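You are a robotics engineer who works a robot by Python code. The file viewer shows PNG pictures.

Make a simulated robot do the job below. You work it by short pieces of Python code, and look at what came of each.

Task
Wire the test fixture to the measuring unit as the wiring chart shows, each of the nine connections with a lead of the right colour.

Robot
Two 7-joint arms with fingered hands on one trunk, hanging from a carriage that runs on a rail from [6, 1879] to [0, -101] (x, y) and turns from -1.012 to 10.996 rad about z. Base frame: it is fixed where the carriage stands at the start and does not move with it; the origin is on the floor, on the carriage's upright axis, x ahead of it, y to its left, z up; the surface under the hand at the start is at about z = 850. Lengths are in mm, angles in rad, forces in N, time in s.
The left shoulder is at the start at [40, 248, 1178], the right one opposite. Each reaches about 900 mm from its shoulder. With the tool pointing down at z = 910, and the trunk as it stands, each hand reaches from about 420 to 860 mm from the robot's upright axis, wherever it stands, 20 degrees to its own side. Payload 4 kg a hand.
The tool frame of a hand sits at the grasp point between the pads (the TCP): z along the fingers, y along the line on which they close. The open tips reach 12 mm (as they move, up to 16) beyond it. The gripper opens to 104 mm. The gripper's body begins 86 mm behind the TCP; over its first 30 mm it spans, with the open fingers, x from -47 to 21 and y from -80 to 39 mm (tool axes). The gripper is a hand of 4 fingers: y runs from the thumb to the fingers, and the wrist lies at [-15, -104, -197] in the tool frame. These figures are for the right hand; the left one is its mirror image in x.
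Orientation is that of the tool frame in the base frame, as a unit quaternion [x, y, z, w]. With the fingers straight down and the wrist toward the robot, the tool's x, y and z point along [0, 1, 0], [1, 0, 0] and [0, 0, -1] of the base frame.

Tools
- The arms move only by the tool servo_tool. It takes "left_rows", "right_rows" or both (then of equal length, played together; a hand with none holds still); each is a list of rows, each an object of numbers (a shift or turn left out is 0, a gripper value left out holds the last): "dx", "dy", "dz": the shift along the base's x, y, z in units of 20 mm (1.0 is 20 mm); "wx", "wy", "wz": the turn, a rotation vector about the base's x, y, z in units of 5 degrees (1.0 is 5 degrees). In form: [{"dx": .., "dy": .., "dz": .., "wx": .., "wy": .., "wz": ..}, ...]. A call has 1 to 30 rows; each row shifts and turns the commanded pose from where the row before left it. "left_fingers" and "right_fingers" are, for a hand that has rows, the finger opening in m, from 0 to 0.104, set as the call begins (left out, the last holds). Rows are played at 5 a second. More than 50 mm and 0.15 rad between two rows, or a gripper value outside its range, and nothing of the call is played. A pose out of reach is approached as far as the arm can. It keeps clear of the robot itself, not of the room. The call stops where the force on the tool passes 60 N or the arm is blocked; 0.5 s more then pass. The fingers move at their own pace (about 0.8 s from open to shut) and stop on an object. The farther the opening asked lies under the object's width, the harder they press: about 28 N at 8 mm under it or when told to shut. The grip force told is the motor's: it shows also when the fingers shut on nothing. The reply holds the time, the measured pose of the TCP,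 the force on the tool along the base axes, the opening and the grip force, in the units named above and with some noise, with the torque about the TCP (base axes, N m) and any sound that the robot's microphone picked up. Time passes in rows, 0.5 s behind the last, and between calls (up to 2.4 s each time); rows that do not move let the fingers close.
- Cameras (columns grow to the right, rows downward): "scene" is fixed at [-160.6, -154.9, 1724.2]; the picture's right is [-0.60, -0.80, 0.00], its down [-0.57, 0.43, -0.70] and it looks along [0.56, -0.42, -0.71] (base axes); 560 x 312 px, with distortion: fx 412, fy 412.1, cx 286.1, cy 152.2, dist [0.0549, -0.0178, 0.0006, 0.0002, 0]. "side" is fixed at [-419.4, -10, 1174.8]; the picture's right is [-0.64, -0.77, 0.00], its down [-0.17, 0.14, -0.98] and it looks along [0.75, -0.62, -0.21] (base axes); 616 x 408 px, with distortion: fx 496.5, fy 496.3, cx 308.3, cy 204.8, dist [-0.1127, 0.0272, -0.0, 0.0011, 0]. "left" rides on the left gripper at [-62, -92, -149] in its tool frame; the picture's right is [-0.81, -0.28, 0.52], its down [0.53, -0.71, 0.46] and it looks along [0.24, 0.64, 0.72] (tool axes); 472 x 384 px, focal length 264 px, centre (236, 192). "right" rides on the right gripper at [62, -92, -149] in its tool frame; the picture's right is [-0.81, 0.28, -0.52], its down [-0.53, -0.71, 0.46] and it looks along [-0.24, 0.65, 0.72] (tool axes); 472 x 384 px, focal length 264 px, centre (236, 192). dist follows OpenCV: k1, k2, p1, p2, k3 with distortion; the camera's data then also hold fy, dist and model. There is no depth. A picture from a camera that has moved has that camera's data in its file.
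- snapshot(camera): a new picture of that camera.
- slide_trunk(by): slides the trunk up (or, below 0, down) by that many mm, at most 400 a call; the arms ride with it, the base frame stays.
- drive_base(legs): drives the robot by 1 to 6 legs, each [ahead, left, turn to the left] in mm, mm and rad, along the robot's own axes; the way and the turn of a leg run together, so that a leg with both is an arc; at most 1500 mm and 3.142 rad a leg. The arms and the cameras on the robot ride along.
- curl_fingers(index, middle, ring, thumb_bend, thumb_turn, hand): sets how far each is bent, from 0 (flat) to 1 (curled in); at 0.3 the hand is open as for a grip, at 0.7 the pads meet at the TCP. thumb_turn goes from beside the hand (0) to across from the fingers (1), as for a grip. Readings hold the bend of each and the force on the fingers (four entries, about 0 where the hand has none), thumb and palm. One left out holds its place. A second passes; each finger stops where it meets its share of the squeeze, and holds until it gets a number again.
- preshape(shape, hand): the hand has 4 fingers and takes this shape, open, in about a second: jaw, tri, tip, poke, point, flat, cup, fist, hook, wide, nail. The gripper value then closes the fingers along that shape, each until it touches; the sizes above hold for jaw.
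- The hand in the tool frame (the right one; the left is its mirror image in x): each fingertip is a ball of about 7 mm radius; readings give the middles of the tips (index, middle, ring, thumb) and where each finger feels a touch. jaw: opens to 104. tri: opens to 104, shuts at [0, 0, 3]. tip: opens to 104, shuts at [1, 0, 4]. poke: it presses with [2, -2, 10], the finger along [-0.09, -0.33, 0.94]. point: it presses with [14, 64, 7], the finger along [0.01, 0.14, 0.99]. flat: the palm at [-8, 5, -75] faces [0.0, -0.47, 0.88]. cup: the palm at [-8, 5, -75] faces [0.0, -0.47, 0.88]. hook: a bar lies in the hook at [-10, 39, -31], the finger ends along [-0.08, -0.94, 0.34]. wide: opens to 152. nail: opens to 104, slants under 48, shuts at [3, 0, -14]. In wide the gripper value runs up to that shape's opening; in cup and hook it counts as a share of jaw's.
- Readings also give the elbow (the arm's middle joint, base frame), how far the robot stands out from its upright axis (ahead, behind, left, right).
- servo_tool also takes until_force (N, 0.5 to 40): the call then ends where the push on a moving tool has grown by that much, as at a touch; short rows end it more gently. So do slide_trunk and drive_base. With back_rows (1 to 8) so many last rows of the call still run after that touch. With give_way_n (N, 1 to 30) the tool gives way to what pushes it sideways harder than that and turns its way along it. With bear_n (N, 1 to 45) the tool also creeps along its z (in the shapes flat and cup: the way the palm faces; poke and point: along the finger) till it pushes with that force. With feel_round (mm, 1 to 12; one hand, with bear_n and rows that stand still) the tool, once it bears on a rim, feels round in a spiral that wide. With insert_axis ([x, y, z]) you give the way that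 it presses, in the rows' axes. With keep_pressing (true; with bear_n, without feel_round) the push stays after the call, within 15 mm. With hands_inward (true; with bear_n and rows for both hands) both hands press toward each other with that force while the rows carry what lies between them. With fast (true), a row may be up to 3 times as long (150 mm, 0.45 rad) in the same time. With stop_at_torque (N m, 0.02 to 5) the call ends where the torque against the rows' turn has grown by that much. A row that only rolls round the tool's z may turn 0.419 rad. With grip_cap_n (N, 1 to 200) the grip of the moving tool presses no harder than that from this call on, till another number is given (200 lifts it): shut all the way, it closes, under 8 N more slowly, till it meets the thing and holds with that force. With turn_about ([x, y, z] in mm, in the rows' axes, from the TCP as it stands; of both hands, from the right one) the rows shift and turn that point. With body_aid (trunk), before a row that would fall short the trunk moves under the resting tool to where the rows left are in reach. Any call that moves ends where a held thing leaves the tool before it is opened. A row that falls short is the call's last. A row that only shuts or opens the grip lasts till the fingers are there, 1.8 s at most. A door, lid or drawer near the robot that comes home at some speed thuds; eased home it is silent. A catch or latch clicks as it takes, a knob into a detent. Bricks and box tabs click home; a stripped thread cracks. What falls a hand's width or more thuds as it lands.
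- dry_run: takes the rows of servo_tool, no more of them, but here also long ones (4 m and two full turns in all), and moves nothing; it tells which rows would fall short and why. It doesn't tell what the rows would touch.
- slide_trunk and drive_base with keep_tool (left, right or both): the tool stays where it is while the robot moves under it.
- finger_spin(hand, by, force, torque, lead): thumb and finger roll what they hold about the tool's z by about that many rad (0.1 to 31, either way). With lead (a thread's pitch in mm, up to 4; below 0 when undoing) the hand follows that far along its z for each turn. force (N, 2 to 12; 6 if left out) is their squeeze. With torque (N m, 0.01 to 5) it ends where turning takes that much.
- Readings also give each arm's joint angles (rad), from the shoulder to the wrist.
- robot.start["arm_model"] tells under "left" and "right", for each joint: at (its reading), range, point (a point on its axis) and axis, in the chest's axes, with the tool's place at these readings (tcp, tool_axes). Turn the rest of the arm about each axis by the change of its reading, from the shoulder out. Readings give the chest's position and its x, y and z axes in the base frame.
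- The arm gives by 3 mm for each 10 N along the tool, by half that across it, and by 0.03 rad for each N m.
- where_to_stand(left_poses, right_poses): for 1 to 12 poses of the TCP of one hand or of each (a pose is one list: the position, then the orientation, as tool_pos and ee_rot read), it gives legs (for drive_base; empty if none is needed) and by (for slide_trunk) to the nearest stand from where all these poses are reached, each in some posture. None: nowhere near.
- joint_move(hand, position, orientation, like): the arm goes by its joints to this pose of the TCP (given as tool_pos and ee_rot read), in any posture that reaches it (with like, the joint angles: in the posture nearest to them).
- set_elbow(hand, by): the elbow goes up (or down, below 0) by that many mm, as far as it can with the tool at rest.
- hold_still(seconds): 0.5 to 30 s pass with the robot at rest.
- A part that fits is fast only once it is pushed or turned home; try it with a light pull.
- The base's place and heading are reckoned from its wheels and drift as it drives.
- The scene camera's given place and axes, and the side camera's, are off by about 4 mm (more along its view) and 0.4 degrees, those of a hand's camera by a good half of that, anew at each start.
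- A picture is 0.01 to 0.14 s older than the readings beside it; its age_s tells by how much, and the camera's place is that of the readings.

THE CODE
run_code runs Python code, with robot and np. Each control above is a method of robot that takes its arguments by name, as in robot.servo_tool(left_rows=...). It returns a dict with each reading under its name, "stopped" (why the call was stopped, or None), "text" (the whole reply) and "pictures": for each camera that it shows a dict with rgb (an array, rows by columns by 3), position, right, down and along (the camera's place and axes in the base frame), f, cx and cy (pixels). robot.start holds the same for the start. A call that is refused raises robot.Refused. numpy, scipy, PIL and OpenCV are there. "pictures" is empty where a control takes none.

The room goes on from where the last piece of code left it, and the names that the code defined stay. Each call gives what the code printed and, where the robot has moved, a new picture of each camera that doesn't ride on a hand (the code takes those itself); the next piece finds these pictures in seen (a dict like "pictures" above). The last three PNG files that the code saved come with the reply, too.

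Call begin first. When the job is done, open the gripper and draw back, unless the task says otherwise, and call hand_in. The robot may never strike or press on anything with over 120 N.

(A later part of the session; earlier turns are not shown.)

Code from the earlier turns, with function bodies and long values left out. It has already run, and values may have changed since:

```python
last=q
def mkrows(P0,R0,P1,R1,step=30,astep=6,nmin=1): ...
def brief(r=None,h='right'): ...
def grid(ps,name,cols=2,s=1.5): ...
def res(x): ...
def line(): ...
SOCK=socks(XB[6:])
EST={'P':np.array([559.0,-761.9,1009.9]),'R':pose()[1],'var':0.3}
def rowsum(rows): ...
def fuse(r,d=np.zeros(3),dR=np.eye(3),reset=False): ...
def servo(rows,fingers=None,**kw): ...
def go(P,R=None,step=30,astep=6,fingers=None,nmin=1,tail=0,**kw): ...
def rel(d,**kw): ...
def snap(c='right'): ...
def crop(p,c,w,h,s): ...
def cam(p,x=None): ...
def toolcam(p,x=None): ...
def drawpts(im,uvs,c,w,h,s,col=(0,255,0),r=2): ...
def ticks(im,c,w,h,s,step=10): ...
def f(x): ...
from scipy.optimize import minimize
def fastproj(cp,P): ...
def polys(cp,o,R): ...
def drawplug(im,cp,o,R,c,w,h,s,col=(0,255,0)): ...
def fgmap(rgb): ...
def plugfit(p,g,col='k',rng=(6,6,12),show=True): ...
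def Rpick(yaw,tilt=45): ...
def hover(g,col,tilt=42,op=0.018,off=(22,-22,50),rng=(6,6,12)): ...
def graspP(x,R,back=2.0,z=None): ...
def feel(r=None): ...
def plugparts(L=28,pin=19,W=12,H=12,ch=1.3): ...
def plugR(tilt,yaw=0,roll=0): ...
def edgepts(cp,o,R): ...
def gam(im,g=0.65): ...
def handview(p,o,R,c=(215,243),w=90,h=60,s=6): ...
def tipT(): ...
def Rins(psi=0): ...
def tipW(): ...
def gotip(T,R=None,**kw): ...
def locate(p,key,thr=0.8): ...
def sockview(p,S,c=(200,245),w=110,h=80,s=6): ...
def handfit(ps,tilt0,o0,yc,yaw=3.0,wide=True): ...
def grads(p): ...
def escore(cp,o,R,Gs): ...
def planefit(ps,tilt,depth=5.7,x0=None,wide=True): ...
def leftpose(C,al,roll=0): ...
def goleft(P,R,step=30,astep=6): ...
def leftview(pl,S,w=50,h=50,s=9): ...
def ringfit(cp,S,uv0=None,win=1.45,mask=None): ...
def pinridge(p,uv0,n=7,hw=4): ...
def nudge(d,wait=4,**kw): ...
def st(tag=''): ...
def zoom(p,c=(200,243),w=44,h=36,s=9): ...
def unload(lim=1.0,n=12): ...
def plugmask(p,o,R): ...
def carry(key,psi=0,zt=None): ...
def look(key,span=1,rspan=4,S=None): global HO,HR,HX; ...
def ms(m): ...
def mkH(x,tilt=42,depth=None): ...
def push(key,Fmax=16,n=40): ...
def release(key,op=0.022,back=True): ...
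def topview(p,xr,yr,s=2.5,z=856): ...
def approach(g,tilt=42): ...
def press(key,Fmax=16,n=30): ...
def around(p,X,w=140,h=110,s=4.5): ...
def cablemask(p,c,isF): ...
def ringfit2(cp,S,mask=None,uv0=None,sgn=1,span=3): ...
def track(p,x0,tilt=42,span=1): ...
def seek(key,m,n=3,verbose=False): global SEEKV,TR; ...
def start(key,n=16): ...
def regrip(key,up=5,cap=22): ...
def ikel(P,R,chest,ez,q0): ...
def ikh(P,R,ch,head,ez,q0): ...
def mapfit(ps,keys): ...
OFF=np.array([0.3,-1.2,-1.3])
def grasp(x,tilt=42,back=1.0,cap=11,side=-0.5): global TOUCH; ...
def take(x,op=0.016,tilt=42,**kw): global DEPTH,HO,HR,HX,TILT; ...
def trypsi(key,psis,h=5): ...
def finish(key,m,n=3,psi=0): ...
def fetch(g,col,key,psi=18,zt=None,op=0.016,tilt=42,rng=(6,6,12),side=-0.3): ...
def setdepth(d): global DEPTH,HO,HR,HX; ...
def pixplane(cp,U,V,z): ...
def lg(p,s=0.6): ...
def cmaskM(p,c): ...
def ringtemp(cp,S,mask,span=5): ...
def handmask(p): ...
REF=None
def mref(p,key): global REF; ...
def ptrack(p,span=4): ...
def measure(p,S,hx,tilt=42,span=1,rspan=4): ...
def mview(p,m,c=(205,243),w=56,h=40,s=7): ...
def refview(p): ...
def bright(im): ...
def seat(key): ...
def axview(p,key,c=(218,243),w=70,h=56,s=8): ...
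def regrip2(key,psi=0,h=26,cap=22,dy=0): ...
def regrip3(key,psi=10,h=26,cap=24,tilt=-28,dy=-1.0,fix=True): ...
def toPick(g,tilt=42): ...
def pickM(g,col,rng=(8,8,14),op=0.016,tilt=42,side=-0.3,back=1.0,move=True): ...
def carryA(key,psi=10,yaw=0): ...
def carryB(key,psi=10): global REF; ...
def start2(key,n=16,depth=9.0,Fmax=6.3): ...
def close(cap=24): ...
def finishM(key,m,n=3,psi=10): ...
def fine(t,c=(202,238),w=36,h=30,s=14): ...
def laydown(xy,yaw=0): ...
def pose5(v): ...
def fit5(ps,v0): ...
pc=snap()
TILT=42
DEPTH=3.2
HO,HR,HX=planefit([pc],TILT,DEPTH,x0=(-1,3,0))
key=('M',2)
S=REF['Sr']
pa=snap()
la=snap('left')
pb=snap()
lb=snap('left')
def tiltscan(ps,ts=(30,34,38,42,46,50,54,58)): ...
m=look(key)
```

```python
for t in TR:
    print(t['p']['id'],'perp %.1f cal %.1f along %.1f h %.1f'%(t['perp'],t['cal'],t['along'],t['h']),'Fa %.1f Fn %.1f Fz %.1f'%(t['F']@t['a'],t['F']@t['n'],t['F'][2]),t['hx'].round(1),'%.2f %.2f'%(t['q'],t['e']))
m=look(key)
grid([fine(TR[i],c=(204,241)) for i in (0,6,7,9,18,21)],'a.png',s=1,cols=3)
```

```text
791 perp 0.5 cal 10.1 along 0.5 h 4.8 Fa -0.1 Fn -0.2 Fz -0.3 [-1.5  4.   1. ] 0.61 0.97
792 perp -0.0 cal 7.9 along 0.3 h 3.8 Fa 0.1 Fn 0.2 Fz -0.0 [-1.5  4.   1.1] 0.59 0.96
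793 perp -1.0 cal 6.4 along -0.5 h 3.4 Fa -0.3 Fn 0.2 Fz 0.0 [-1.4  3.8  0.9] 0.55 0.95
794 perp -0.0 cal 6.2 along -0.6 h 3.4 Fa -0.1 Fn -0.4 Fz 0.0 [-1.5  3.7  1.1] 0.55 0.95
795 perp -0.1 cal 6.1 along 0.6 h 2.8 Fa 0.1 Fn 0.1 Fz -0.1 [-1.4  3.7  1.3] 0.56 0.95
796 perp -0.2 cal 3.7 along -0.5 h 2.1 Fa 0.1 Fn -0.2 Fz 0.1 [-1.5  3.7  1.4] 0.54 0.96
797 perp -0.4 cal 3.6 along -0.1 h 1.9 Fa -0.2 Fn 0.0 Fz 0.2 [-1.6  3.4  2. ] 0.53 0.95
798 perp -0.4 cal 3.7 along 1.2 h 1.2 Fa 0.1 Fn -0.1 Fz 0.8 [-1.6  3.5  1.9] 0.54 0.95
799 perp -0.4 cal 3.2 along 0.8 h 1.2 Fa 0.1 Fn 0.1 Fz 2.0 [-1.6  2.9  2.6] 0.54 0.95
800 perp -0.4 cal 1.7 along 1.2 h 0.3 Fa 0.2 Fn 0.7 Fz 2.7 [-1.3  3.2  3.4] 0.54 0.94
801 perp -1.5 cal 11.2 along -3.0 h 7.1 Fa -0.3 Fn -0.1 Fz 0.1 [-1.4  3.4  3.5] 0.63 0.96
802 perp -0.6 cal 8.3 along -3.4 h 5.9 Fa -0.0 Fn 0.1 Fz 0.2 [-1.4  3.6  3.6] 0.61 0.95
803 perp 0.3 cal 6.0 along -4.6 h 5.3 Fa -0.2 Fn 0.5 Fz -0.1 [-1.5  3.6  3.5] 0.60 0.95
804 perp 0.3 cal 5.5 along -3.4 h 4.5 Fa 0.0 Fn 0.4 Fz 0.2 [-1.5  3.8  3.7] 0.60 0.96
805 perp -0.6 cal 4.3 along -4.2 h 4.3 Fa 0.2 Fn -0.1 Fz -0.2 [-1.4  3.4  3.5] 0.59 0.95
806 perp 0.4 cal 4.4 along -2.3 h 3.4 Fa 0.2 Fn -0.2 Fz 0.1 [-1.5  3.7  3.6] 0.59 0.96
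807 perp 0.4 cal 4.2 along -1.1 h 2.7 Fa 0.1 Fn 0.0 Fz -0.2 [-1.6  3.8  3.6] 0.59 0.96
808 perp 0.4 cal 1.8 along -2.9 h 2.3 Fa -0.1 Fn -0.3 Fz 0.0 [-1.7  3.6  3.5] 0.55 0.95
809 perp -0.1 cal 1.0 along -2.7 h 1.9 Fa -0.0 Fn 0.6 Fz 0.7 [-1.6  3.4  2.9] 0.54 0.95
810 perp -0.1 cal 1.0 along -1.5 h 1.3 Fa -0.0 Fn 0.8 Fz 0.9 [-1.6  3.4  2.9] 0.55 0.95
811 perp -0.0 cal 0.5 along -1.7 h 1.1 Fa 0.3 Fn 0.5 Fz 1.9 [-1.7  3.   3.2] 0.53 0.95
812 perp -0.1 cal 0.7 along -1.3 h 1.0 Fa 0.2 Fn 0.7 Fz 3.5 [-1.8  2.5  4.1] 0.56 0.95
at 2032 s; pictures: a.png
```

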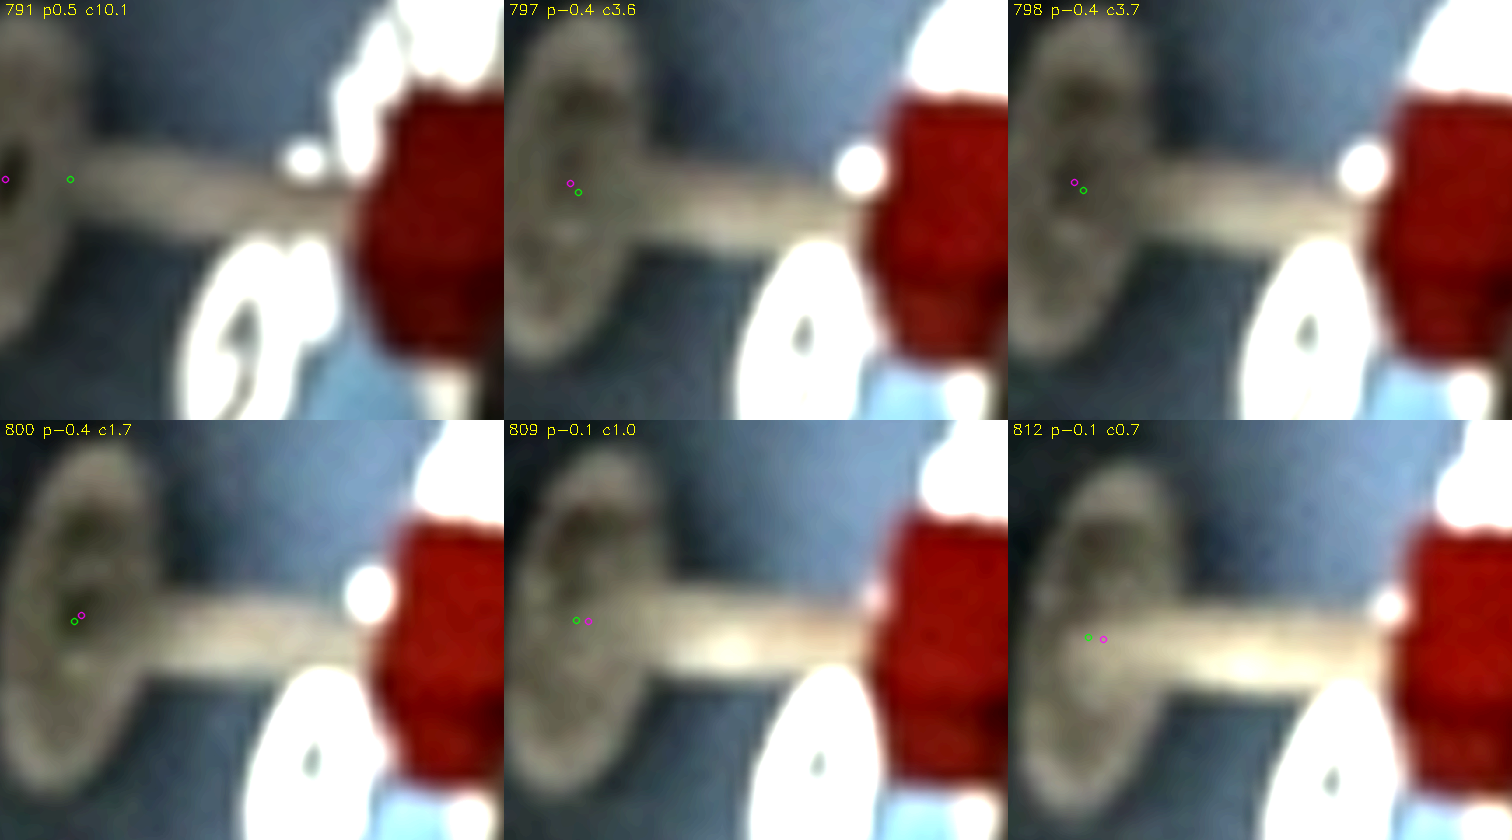

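```python
def descend(key,ptarget=0.15,Fstop=1.5,n=30):
    global TR; TR=[]; F0=None
    for i in range(n):
        m=look(key); TR.append(m)
        if F0 is None: F0=float(np.clip(m['F'][2],-0.3,0.5))
        Fz=m['F'][2]-F0
        if Fz>Fstop or m['cal']<-4.2: break
        d=np.zeros(3); e=m['perp']-ptarget; free=Fz<0.7 and m['cal']>-2
        if free and abs(e)>0.25: d=-np.clip(0.7*e,-1.8,1.8)*m['n']
        d[2]=(0.0 if m['cal']<5 else -0.1) if (free and abs(e)>0.6 and m['cal']<10) else (-1.0 if m['cal']>10 else -0.6)
        nudge(d)
    print(' '.join('%.1f/%.1f/%.1f/%.1f'%(t['perp'],t['cal'],t['along'],t['F'][2]) for t in TR)); return m
print(ms(m)); nudge(2.2*m['a']); m=descend(key); print(ms(m),m['F']@m['a'],m['F']@m['n'])
grid([fine(t,c=(204,241)) for t in TR[-3:]],'a.png',s=1,cols=3)
```

```text
perp -0.36 along -3.7 h 6.7 cal 9.7 q 0.64 e 0.95 F [-0.1, 0.4, 0.0] hx [-1.7, 3.3, 3.9]
-0.0/11.2/-1.6/-0.4 0.1/11.2/1.1/-0.1 -0.4/9.0/0.6/-0.1 -0.4/6.8/-0.4/-0.1 -0.4/6.4/0.8/0.1 -0.4/5.0/-0.3/-0.1 0.7/4.5/0.6/-0.2 -0.3/2.8/-0.1/-0.0 -0.0/2.2/-0.6/0.9 -0.0/2.3/0.6/1.4
perp -0.01 along 0.6 h 0.8 cal 2.3 q 0.60 e 0.95 F [-0.0, -0.1, 1.4] hx [-1.7, 2.8, 4.9] 0.05709498632683715 -0.1128723284792968
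at 2058 s; pictures: scene, side, a.png
```

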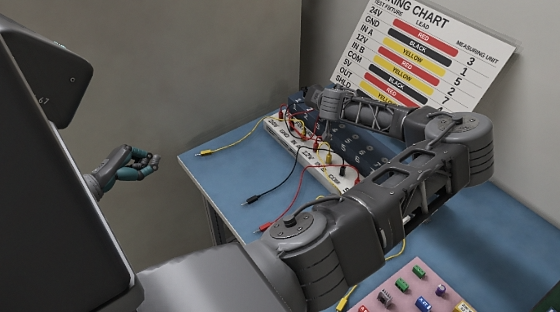

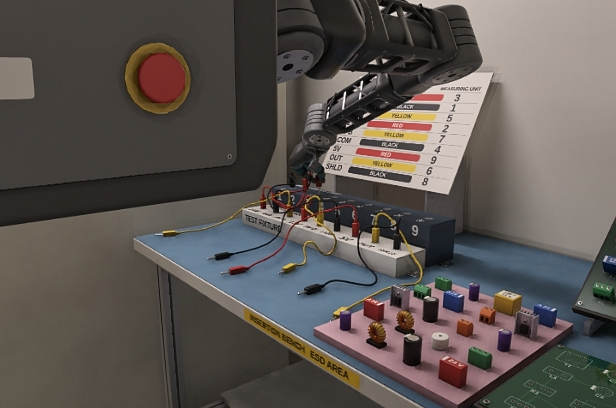

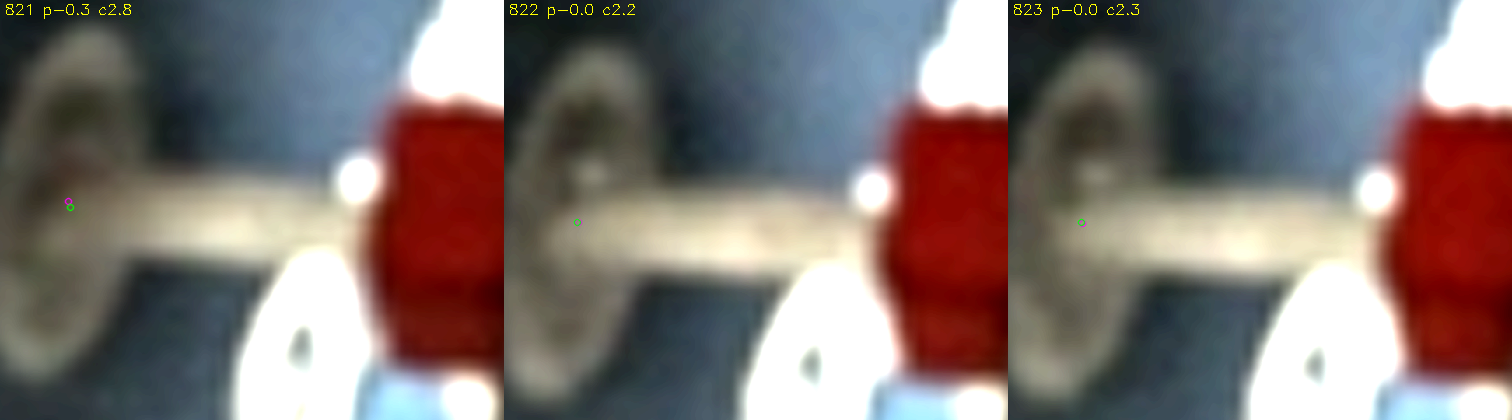

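```python
nudge((0,0,9),wait=5); p=snap()
TILT=48; HO,HR,HX=planefit([p],TILT,DEPTH,x0=HX+[0,0,-3.5],wide=False)
S=REF['Sr']; gotip(S+[0,0,8],Rins(15),step=3,astep=2,tail=4); m=look(key); print(ms(m))
d=-m['perp']*m['n']+(2.3-m['along'])*m['a']*0.8; d[2]=-(m['h']-5); nudge(d)
m=descend(key); print(ms(m),m['F']@m['a'],m['F']@m['n'])
grid([fine(t,c=(204,241)) for t in TR[-6:]],'a.png',s=1,cols=3)
```

```text
planefit [-1.44  4.57 -0.38] score 0.6 tip [22.61 -1.22 31.54]
perp -1.60 along 1.9 h 9.1 cal 16.9 q 0.68 e 0.95 F [-0.4, -0.0, -0.1] hx [-1.5, 4.8, -0.6]
-0.5/10.2/1.2/-0.2 -0.6/8.5/0.9/-0.1 1.0/8.6/1.8/-0.3 -0.2/8.5/1.8/0.0 -0.1/6.9/0.7/-0.3 -0.0/5.2/-0.1/0.1 -0.1/5.4/0.9/0.1 1.1/3.3/0.0/0.0 0.1/3.2/-0.0/0.1 0.2/3.2/1.0/-0.5 0.2/3.3/1.9/-0.0 0.2/1.5/1.0/-0.0 0.2/1.0/1.0/0.6 0.2/1.1/1.9/0.8 0.2/1.2/2.9/0.9 0.1/0.8/3.5/1.9
perp 0.15 along 3.5 h -1.6 cal 0.8 q 0.62 e 0.95 F [0.5, -0.0, 1.9] hx [-1.6, 3.8, -0.3] 0.3679176714899273 0.28060040449976187
at 2085 s; pictures: scene, side, a.png
```

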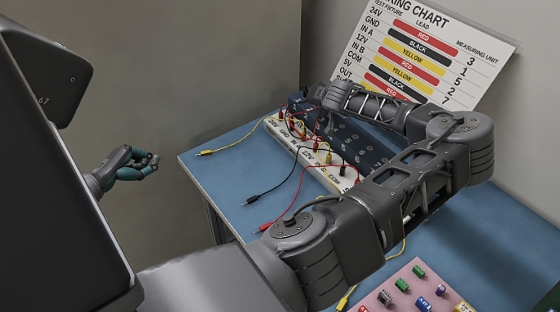

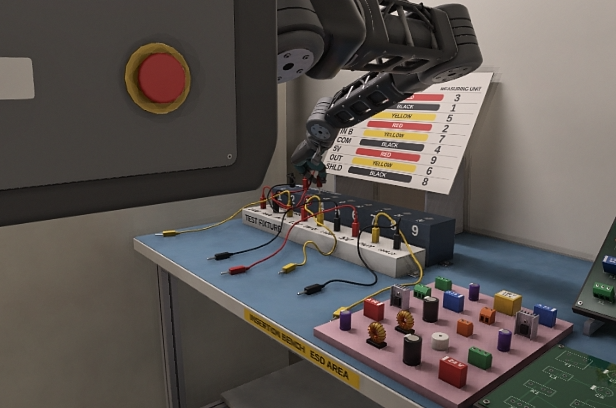

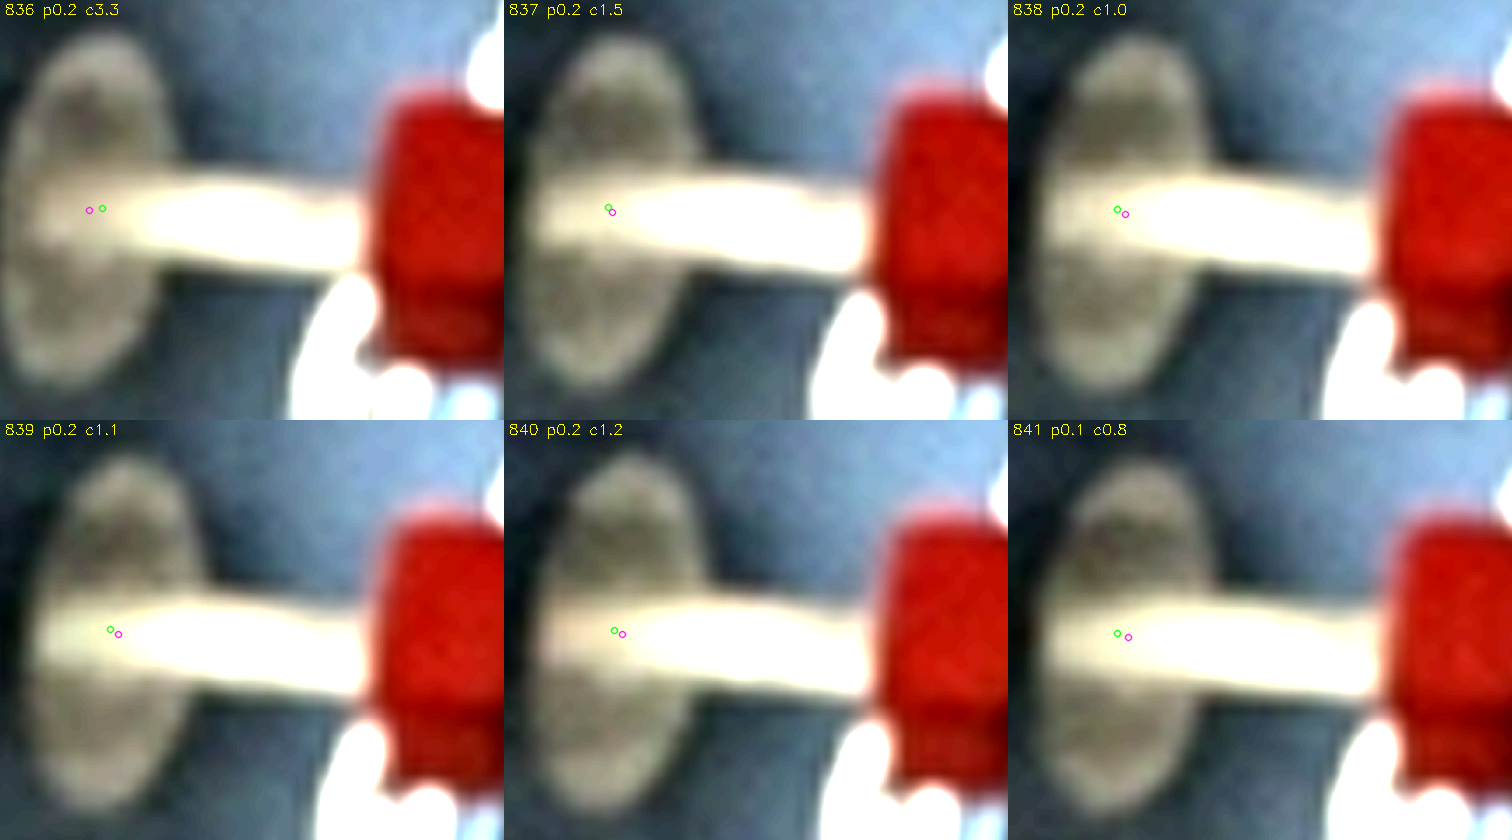

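```python
nudge((0,0,9),wait=3)
P=EST['P'].copy(); go((P[0]-10,P[1]+25,1025),Rpick(10,-48),step=12); go((P[0]-10,-700,1030),step=18)
go((495,-600,1005),Rpick(0,-5),step=18,astep=5); go((490,-500,930),Rpick(8,42),step=15,astep=5,tail=2); la=snap('left')
r=go((485,-450,885),step=5,until_force=1.5); st(); lb=snap('left'); p=snap()
grid([la,lb,p],'a.png',s=1.3,cols=3)
```

```text
F None gf 10.5 [3.5, 10.5, 4.2] [-1.4, -10.8, 2.5] [484.3, -448.3, 885.0]
at 2098 s; pictures: scene, side, a.png
```

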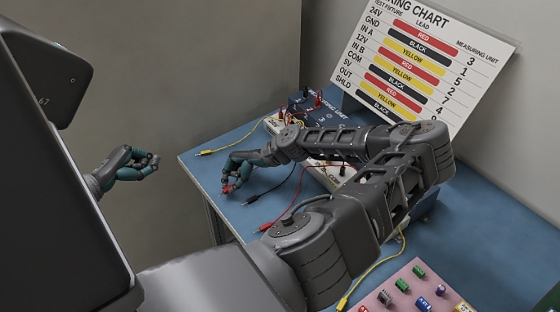

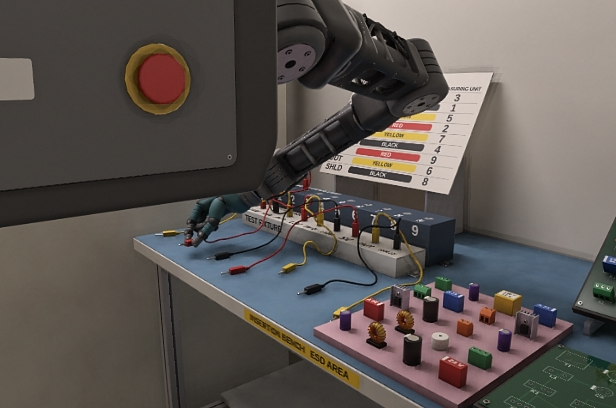

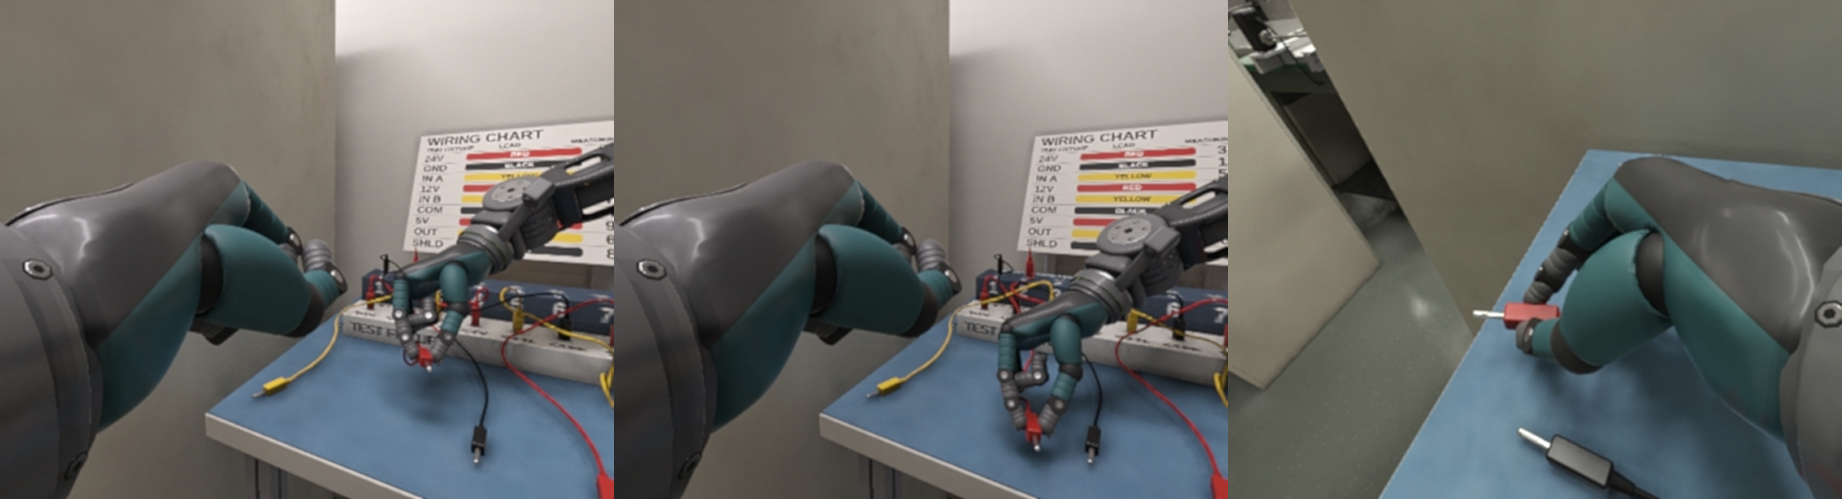

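```python
go((487,-456,878),step=6)
r=servo(mkrows(EST['P'],EST['R'],np.array([487,-457,860.0]),EST['R'],0.8),until_force=2.5); st('down'); p2=snap()
servo([{}]*5,fingers=0.020); rel((0,0,25),step=8)
x,p,im=hover((486,-453,8),'r',op=0.016,rng=(10,10,24))
sd=snap('side')
grid([bright(zoom(p2,c=(215,243),w=90,h=60,s=5)),im,around(sd,np.array([x[0],x[1]-25,860]),60,40,9)],'a.png',s=1,cols=3)
```

```text
down F None gf 11.4 [3.5, 10.5, 4.2] [-1.2, -11.5, 2.1] [487.1, -456.9, 863.1]
right P [ 511.9 -472.7  903.8] z-axis [-0.1   0.66 -0.74] F [0.28, -0.05, -0.36] op 15.3 gf 0.0 elb [113.8, -651.3, 1199.1] q [ 0.91  1.39 -1.38  1.54  2.56 -0.62 -0.49] stop None
plug [ 487.46 -453.02   16.91] 993
at 2108 s; pictures: scene, side, a.png
```

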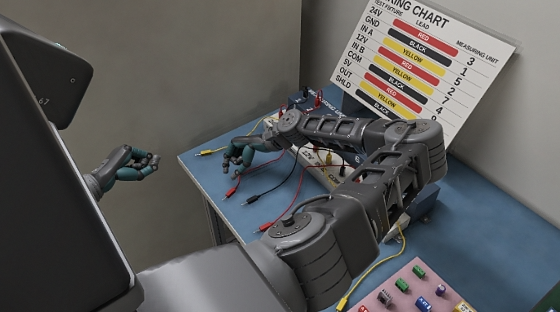

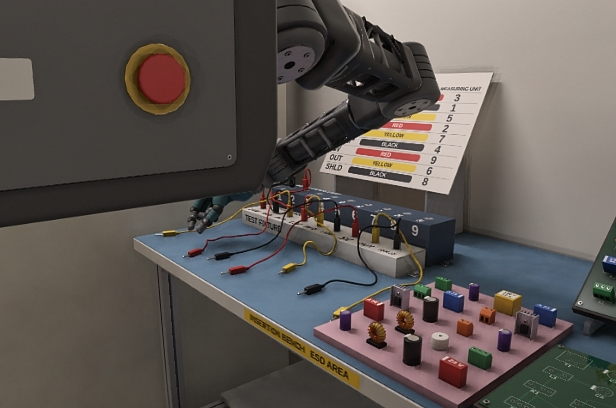

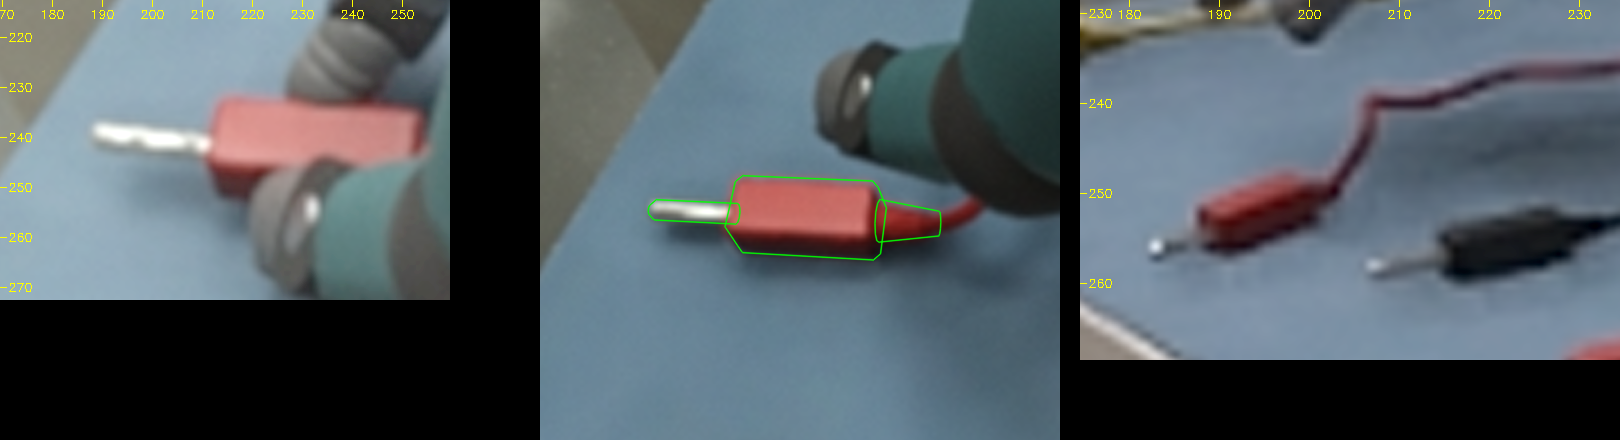

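```python
def take2(x,op=0.016,tilt=42,side=-0.3,back=1.0):
    global HO,HR,HX,TILT,DEPTH
    TILT=tilt; servo([{}],fingers=op)
    pa,pb=grasp(x,tilt=tilt,cap=11,side=side,back=back); tt=TOUCH
    for k in range(3):
        if last['right_finger_force']>8.5: break
        if k==0: servo([{}]*6,fingers=0.0,grip_cap_n=11.5)
        else:
            servo([{}]*4,fingers=0.014); servo([{}]*8,fingers=0.0,grip_cap_n=11)
        print(' regrab',k,last['right_opening'],last['right_finger_force'],last['right_mean force'])
    DEPTH=5.8 if (tt and not tt[2] and not tt[1] and any(k and k[2]>9 for k in(tt[0],tt[3]))) else float(np.clip(pa['P'][2]-856.0,5.8,9))
    rel((0,0,25),step=5,tail=3); feel(); pc=snap()
    HO,HR,HX=planefit([pc],tilt,DEPTH); print('DEPTH',DEPTH)
    return [gam(crop(pa,(215,243),90,60,6)),handview(pc,HO,HR)]
def pickM(g,col,rng=(8,8,14),op=0.016,tilt=42,side=-0.3,back=1.0,move=True):
    if move: toPick(g,tilt)
    x,p,im=hover(g,col,tilt=tilt,op=op,rng=rng)
    V=[im]+take2(x,op=op,tilt=tilt,side=side,back=back)
    return V,(last['right_finger forces'][0]>2.5 and abs(HX[2])<10 and DEPTH<7.6),x
def carryC(key,psi=15,yaw=0,dx=-55):
    global REF
    S=SOCK[key]+OFF; P=EST['P'].copy(); REF=None
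    go((P[0],P[1]-15,950),Rpick(yaw/2,25),step=20,astep=5)
    go(((P[0]+S[0]+dx)/2,min(P[1]-50,-590),1015),Rpick(0,-5),step=18,astep=5)
    go((S[0]+dx,-700,1035),Rins(psi),step=18,astep=5)
    gotip(S+[dx,40,60],Rins(psi),step=14); gotip(S+[dx*0.9,0,32],Rins(psi),step=12)
    gotip(S+[0,0,22],Rins(psi),step=10); gotip(S+[0,0,14],Rins(psi),step=8,tail=4); brief(); feel()
    m=look(key,span=2); mref(m['p'],key); m=look(key); print(ms(m)); return m
V,held,x=pickM(x,'r',rng=(4,4,6),move=False)
if held and last['right_finger_force']>8:
    m=carryC(key,yaw=x[2]); V+=[mview(m['p'],m,c=(200,243),w=80,h=60,s=6)]
    grid([m['p'],snap('left')],'b.png',s=1.4,cols=2)
grid(V,'a.png',s=0.8,cols=4)
```

```text
right P [ 515.3 -467.5  904.4] z-axis [-0.19  0.65 -0.74] F [0.28, -0.28, -0.27] op 16.4 gf 0.0 elb [138.1, -641.2, 1188.5] q [ 0.93  1.31 -1.35  1.43  2.55 -0.8  -0.57] stop None
plug [ 486.63 -454.72   16.92] 982
touch [ 487.2 -459.3  861.6] [-1.6, -0.6, -0.2] [None, None, None, [-5.5, -18.0, 11.7]]
grip 6.8 11.4 [0.22, 0.06, 0.1]
  ff [10.3, 0.0, 0.0, 0.1, 10.4, 0.1] tips [1.0, 9.5, 4.2] [0.5, -11.9, 2.8] touch [[1.2, 6.5, 3.8], None, None, [0.1, -5.8, 2.7]] tq [-0.01, 0.0, 0.02] bend [0.67, 1.0, 1.0, 0.67, 1.0] {}
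  planefit [-2.07  5.28 -2.1 ] score 0.646 tip [25.29 -0.83 30.58]
DEPTH 5.8
right P [ 505.7 -803.6  988.5] z-axis [ 0.17 -0.72 -0.67] F [0.17, 0.16, -0.47] op 6.7 gf 11.0 elb [45.3, -663.4, 1257.6] q [ 0.9   1.67 -1.25  1.65  0.61 -0.51  0.14] stop None
  ff [10.4, 0.1, 0.1, 0.1, 10.5, 0.1] tips [1.0, 9.5, 4.2] [0.5, -11.9, 2.8] touch [[0.9, 5.0, 4.6], None, None, [0.7, -6.1, 3.5]] tq [0.02, -0.02, 0.04] bend [0.67, 1.0, 1.0, 0.67, 1.0] {}
ref 852 ncc 0.97 [-0.2 -0.8  0. ] 3907
perp 0.02 along -1.0 h 15.6 cal 28.8 q 0.61 e 1.00 F [0.2, 0.2, -0.5] hx [-2.5, 5.5, -0.4]
at 2133 s; pictures: scene, side, b.png, a.png
```

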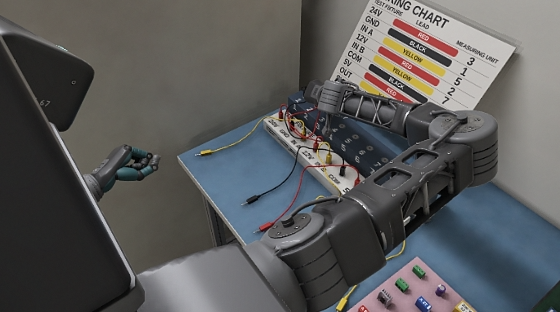

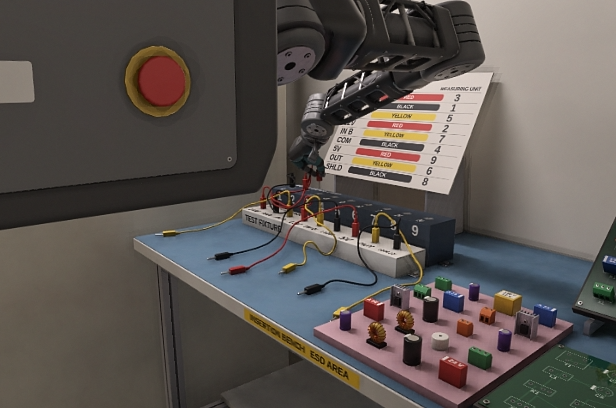

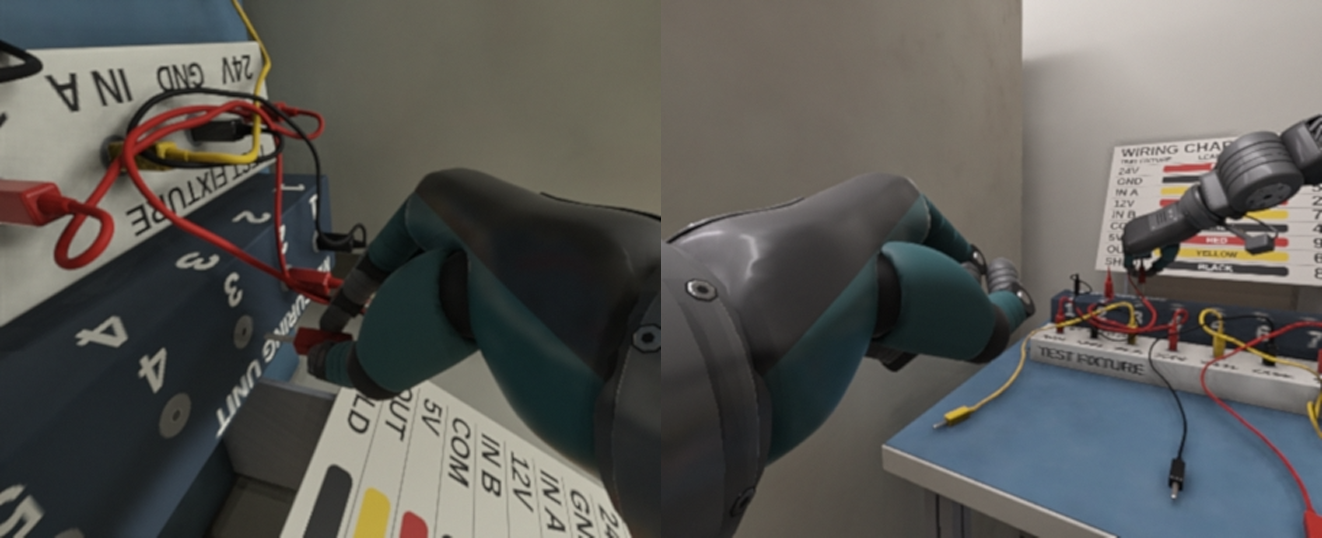

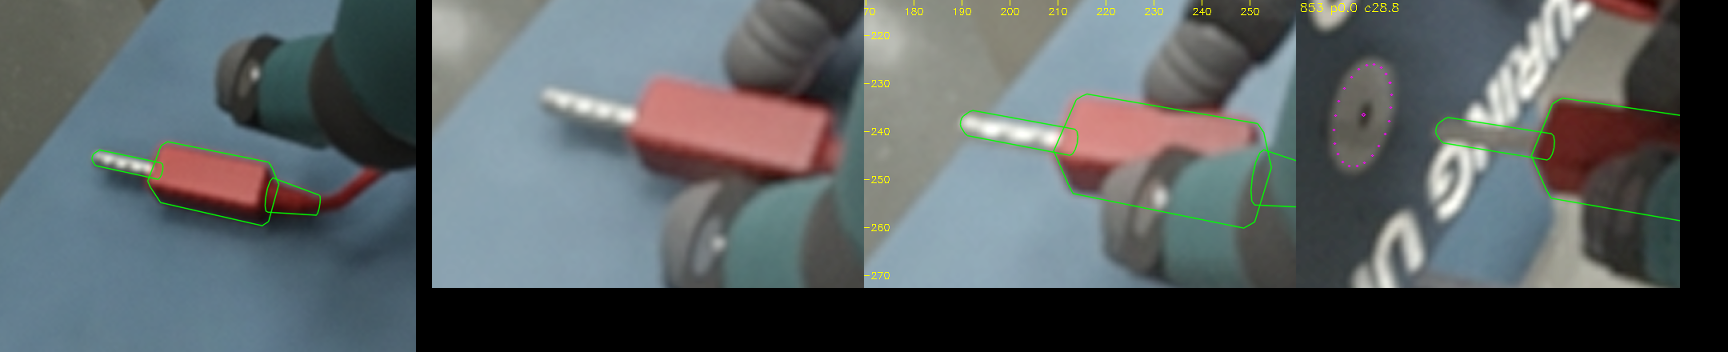

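```python
def seek3(key,m,n=3,mu=3.0,al=1.0,tried=None):
    global SEEKV,TRIED
    SEEKV=[]; TRIED=tried=[] if tried is None else tried
    if m['h']>7: d=-m['perp']*m['n']+0.7*np.clip(al-m['along'],-4,4)*m['a']; d[2]=-(m['h']-5); nudge(d)
    for k in range(n):
        m=descend(key,ptarget=0.1,Fstop=1.3); SEEKV.append(fine(m,c=(202,241),s=11))
        cs=[t['cal'] for t in TR if t['F'][2]>0.75]
        if m['cal']<-4.2 and (not cs or cs[0]-m['cal']>2.5 or m['F'][2]<0.9): print('IN',tried); return True
        if not cs: print('no contact'); return False
        c=float(np.median(cs)); tried.append((round(m['perp'],1),round(c,1))); print('  blocked',tried[-1],'Fa %.1f Fn %.1f'%(m['F']@m['a'],m['F']@m['n']),m['hx'].round(1))
        if c<-1.5 and k==0: pass
        nudge((0,0,5.5),wait=5)
        good=[t[1] for t in tried if abs(t[0])<0.7]
        tg=min(mu+np.arange(-4,4.1,0.1),key=lambda a:(a-mu)**2/2/1.6**2-sum(np.log(1-0.85*np.exp(-(a-g)**2/2/0.75**2)) for g in good))
        nudge(np.clip(tg-c,-3.5,3.5)*m['a'],wait=4); print('  next',round(tg,1))
    return False
ok=seek3(key,m,n=3); grid(SEEKV,'a.png',s=1,cols=3)
```

```text
-0.6/9.9/0.1/-0.2 -0.7/9.9/0.2/-0.1 0.2/9.4/0.0/-0.3 0.2/7.7/-0.9/-0.0 0.3/5.5/-1.8/-0.4 0.3/5.4/-0.6/-0.3 0.3/2.9/-1.7/0.2 0.3/3.0/-0.4/-0.2 0.2/0.4/-1.6/-0.1 0.4/0.6/-0.1/0.2 0.1/-0.8/-1.4/-0.1 0.1/-0.7/-0.2/-0.2 0.2/-3.8/-1.1/-0.1 0.3/-3.6/0.2/-0.2 0.3/-5.4/-0.5/0.5
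IN []
at 2164 s; pictures: scene, side, a.png
```

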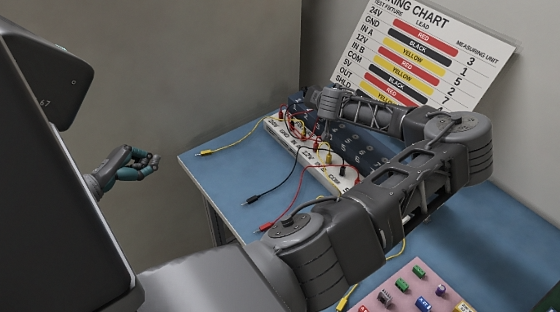

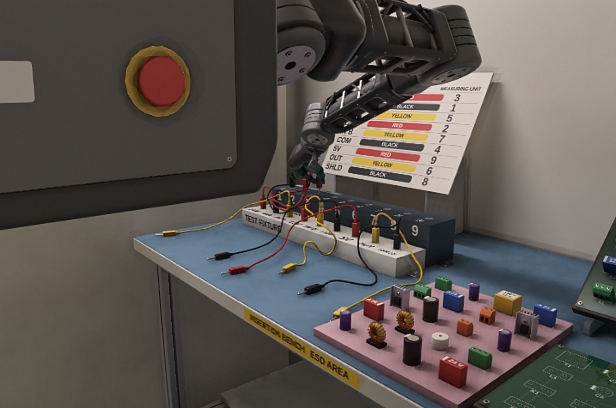

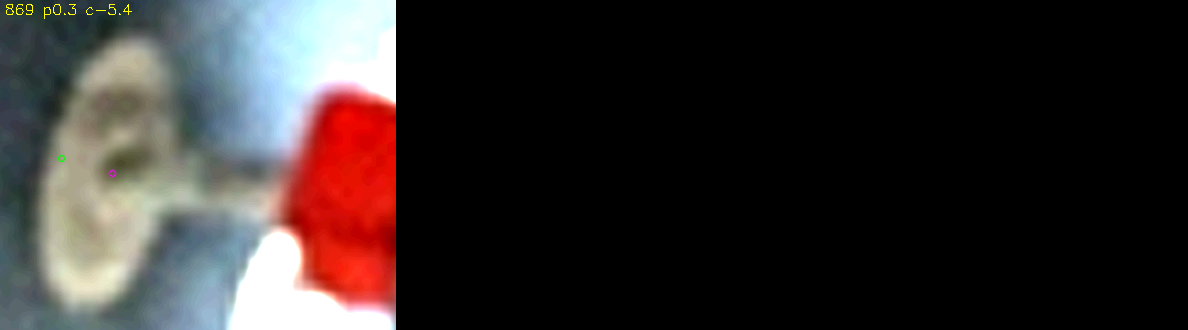

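```python
def seatM(key,psi=12):
    V=[]; sunk=start2(key); V.append(axview(snap(),key,s=6)); ok=sunk>6
    if ok: V+=[regrip3(key,psi=psi,h=29),bright(press(key))]
    return ok,V
ok,V=seatM(key); grid(V,'a.png',s=1,cols=3)
```

```text
start 0:0.4(0.2,0.2) -0:1.4(-0.2,0.2) 2:3.4(0.0,0.3) 2:4.0(-0.3,0.9) 2:3.8(0.1,0.4) 2:5.6(0.3,0.7) 2:6.5(-0.1,0.9)
 F [-0.14, 0.88, 6.47] gf 10.9 [1.0, 9.5, 4.2] [-2.1, -10.1, 2.7] [507.9, -806.8, 966.8]
at 2171 s; pictures: scene, side, a.png
```

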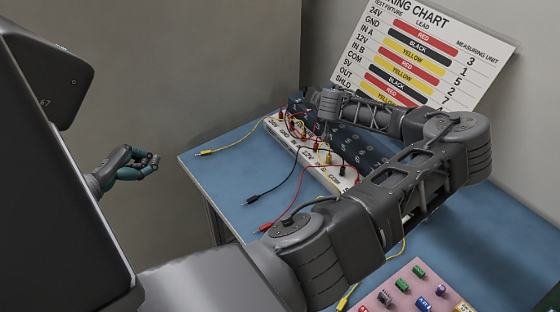

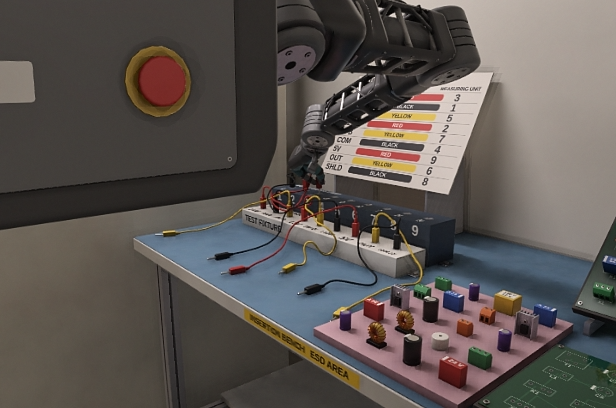

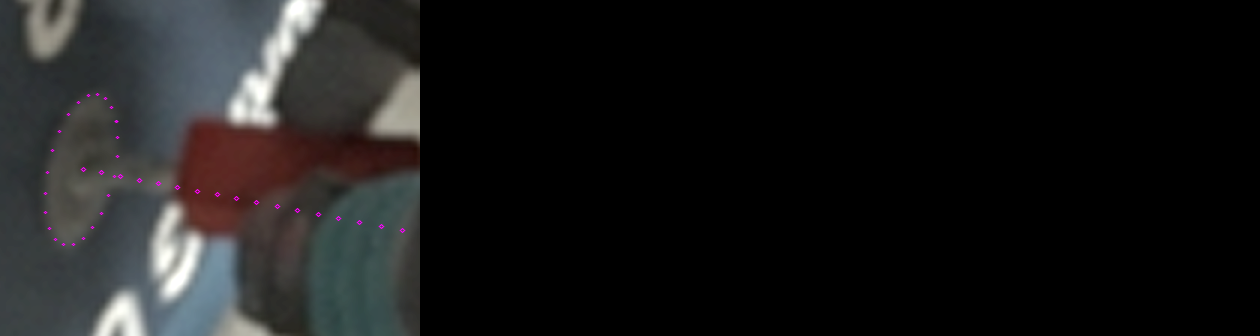

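```python
unload(2.5); nudge((-1.5,-0.8,0),wait=4); st(); V=[axview(snap(),key,s=6)]
sunk=start2(key,depth=8); V.append(axview(snap(),key,s=6)); grid(V,'a.png',s=1.2,cols=3)
```

```text
unloaded F [0.24, -0.07, 0.32] gf 10.6 [1.0, 9.5, 4.2] [-0.8, -11.8, 3.5] [506.2, -805.3, 967.5]
 F [0.43, 0.14, 0.27] gf 10.4 [1.0, 9.5, 4.2] [0.0, -12.3, 2.7] [505.2, -805.8, 967.5]
start 0:1.4(0.5,0.2) 2:2.9(0.6,0.4) 2:3.7(1.0,0.5) 3:4.2(0.5,0.8) 3:4.0(0.3,0.7) 4:3.0(0.5,0.6) 5:2.9(1.0,1.0) 5:2.9(1.0,0.8) 6:3.6(0.2,1.1) 6:5.9(-0.5,1.8) 6:5.7(-0.9,1.8) 7:7.3(-1.0,1.1)
 F [-1.01, 1.1, 7.28] gf 10.6 [1.0, 9.5, 4.2] [-0.9, -11.6, 3.4] [505.6, -806.3, 960.9]
at 2184 s; pictures: scene, side, a.png
```

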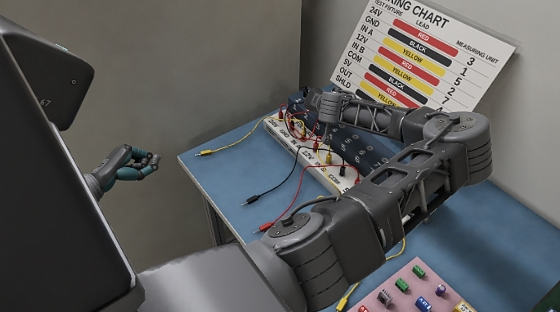

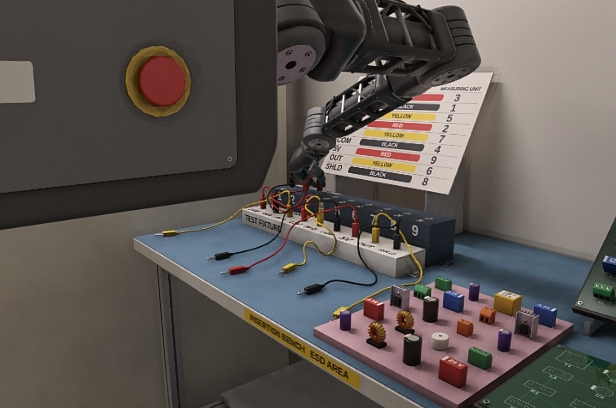

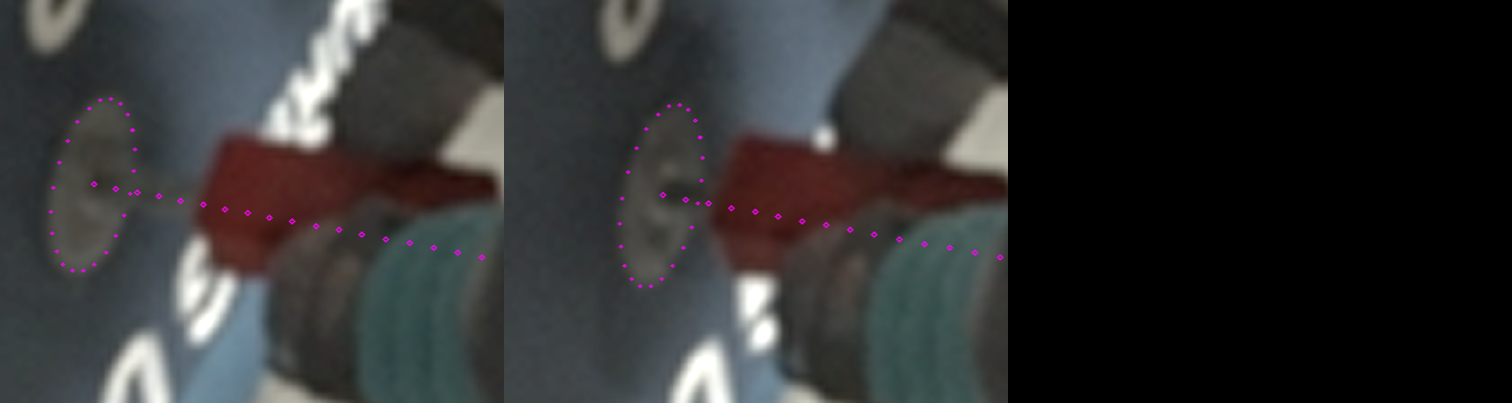

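```python
V=[regrip3(key,psi=12,h=29),bright(press(key))]; V.append(axview(snap(),key,s=6)); grid(V,'a.png',s=1.1,cols=3)
```

```text
unloaded F [0.0, 0.34, 0.9] gf 10.5 [1.0, 9.5, 4.2] [-0.4, -12.3, 3.2] [504.2, -805.7, 961.7]
regrip F [0.68, 0.18, 0.31] gf 24.0 [0.9, 9.0, 5.4] [-0.3, -10.4, 2.3] [505.6, -811.7, 967.4]
  ff [24.3, 0.1, 0.1, 0.0, 22.9, 0.0] tips [0.9, 9.0, 5.4] [-0.3, -10.4, 2.3] touch [[1.2, 5.6, 4.7], None, None, [-0.2, -6.9, 2.7]] tq [0.03, -0.05, -0.01] bend [0.67, 1.0, 1.0, 0.68, 1.0] {}
press 1:2.9 1:5.1 1:6.4 3:5.6 3:7.4 3:9.5 3:11.5 5:12.9 5:12.1 5:12.6 9:9.0 10:10.4 9:12.5 9:14.0 11:15.1 11:17.0
end F [-1.78, 1.85, 16.98] gf 24.0 [1.1, 8.6, 4.4] [-3.5, -11.6, 3.4] [506.7, -810.5, 956.3]
at 2208 s; pictures: scene, side, a.png
```

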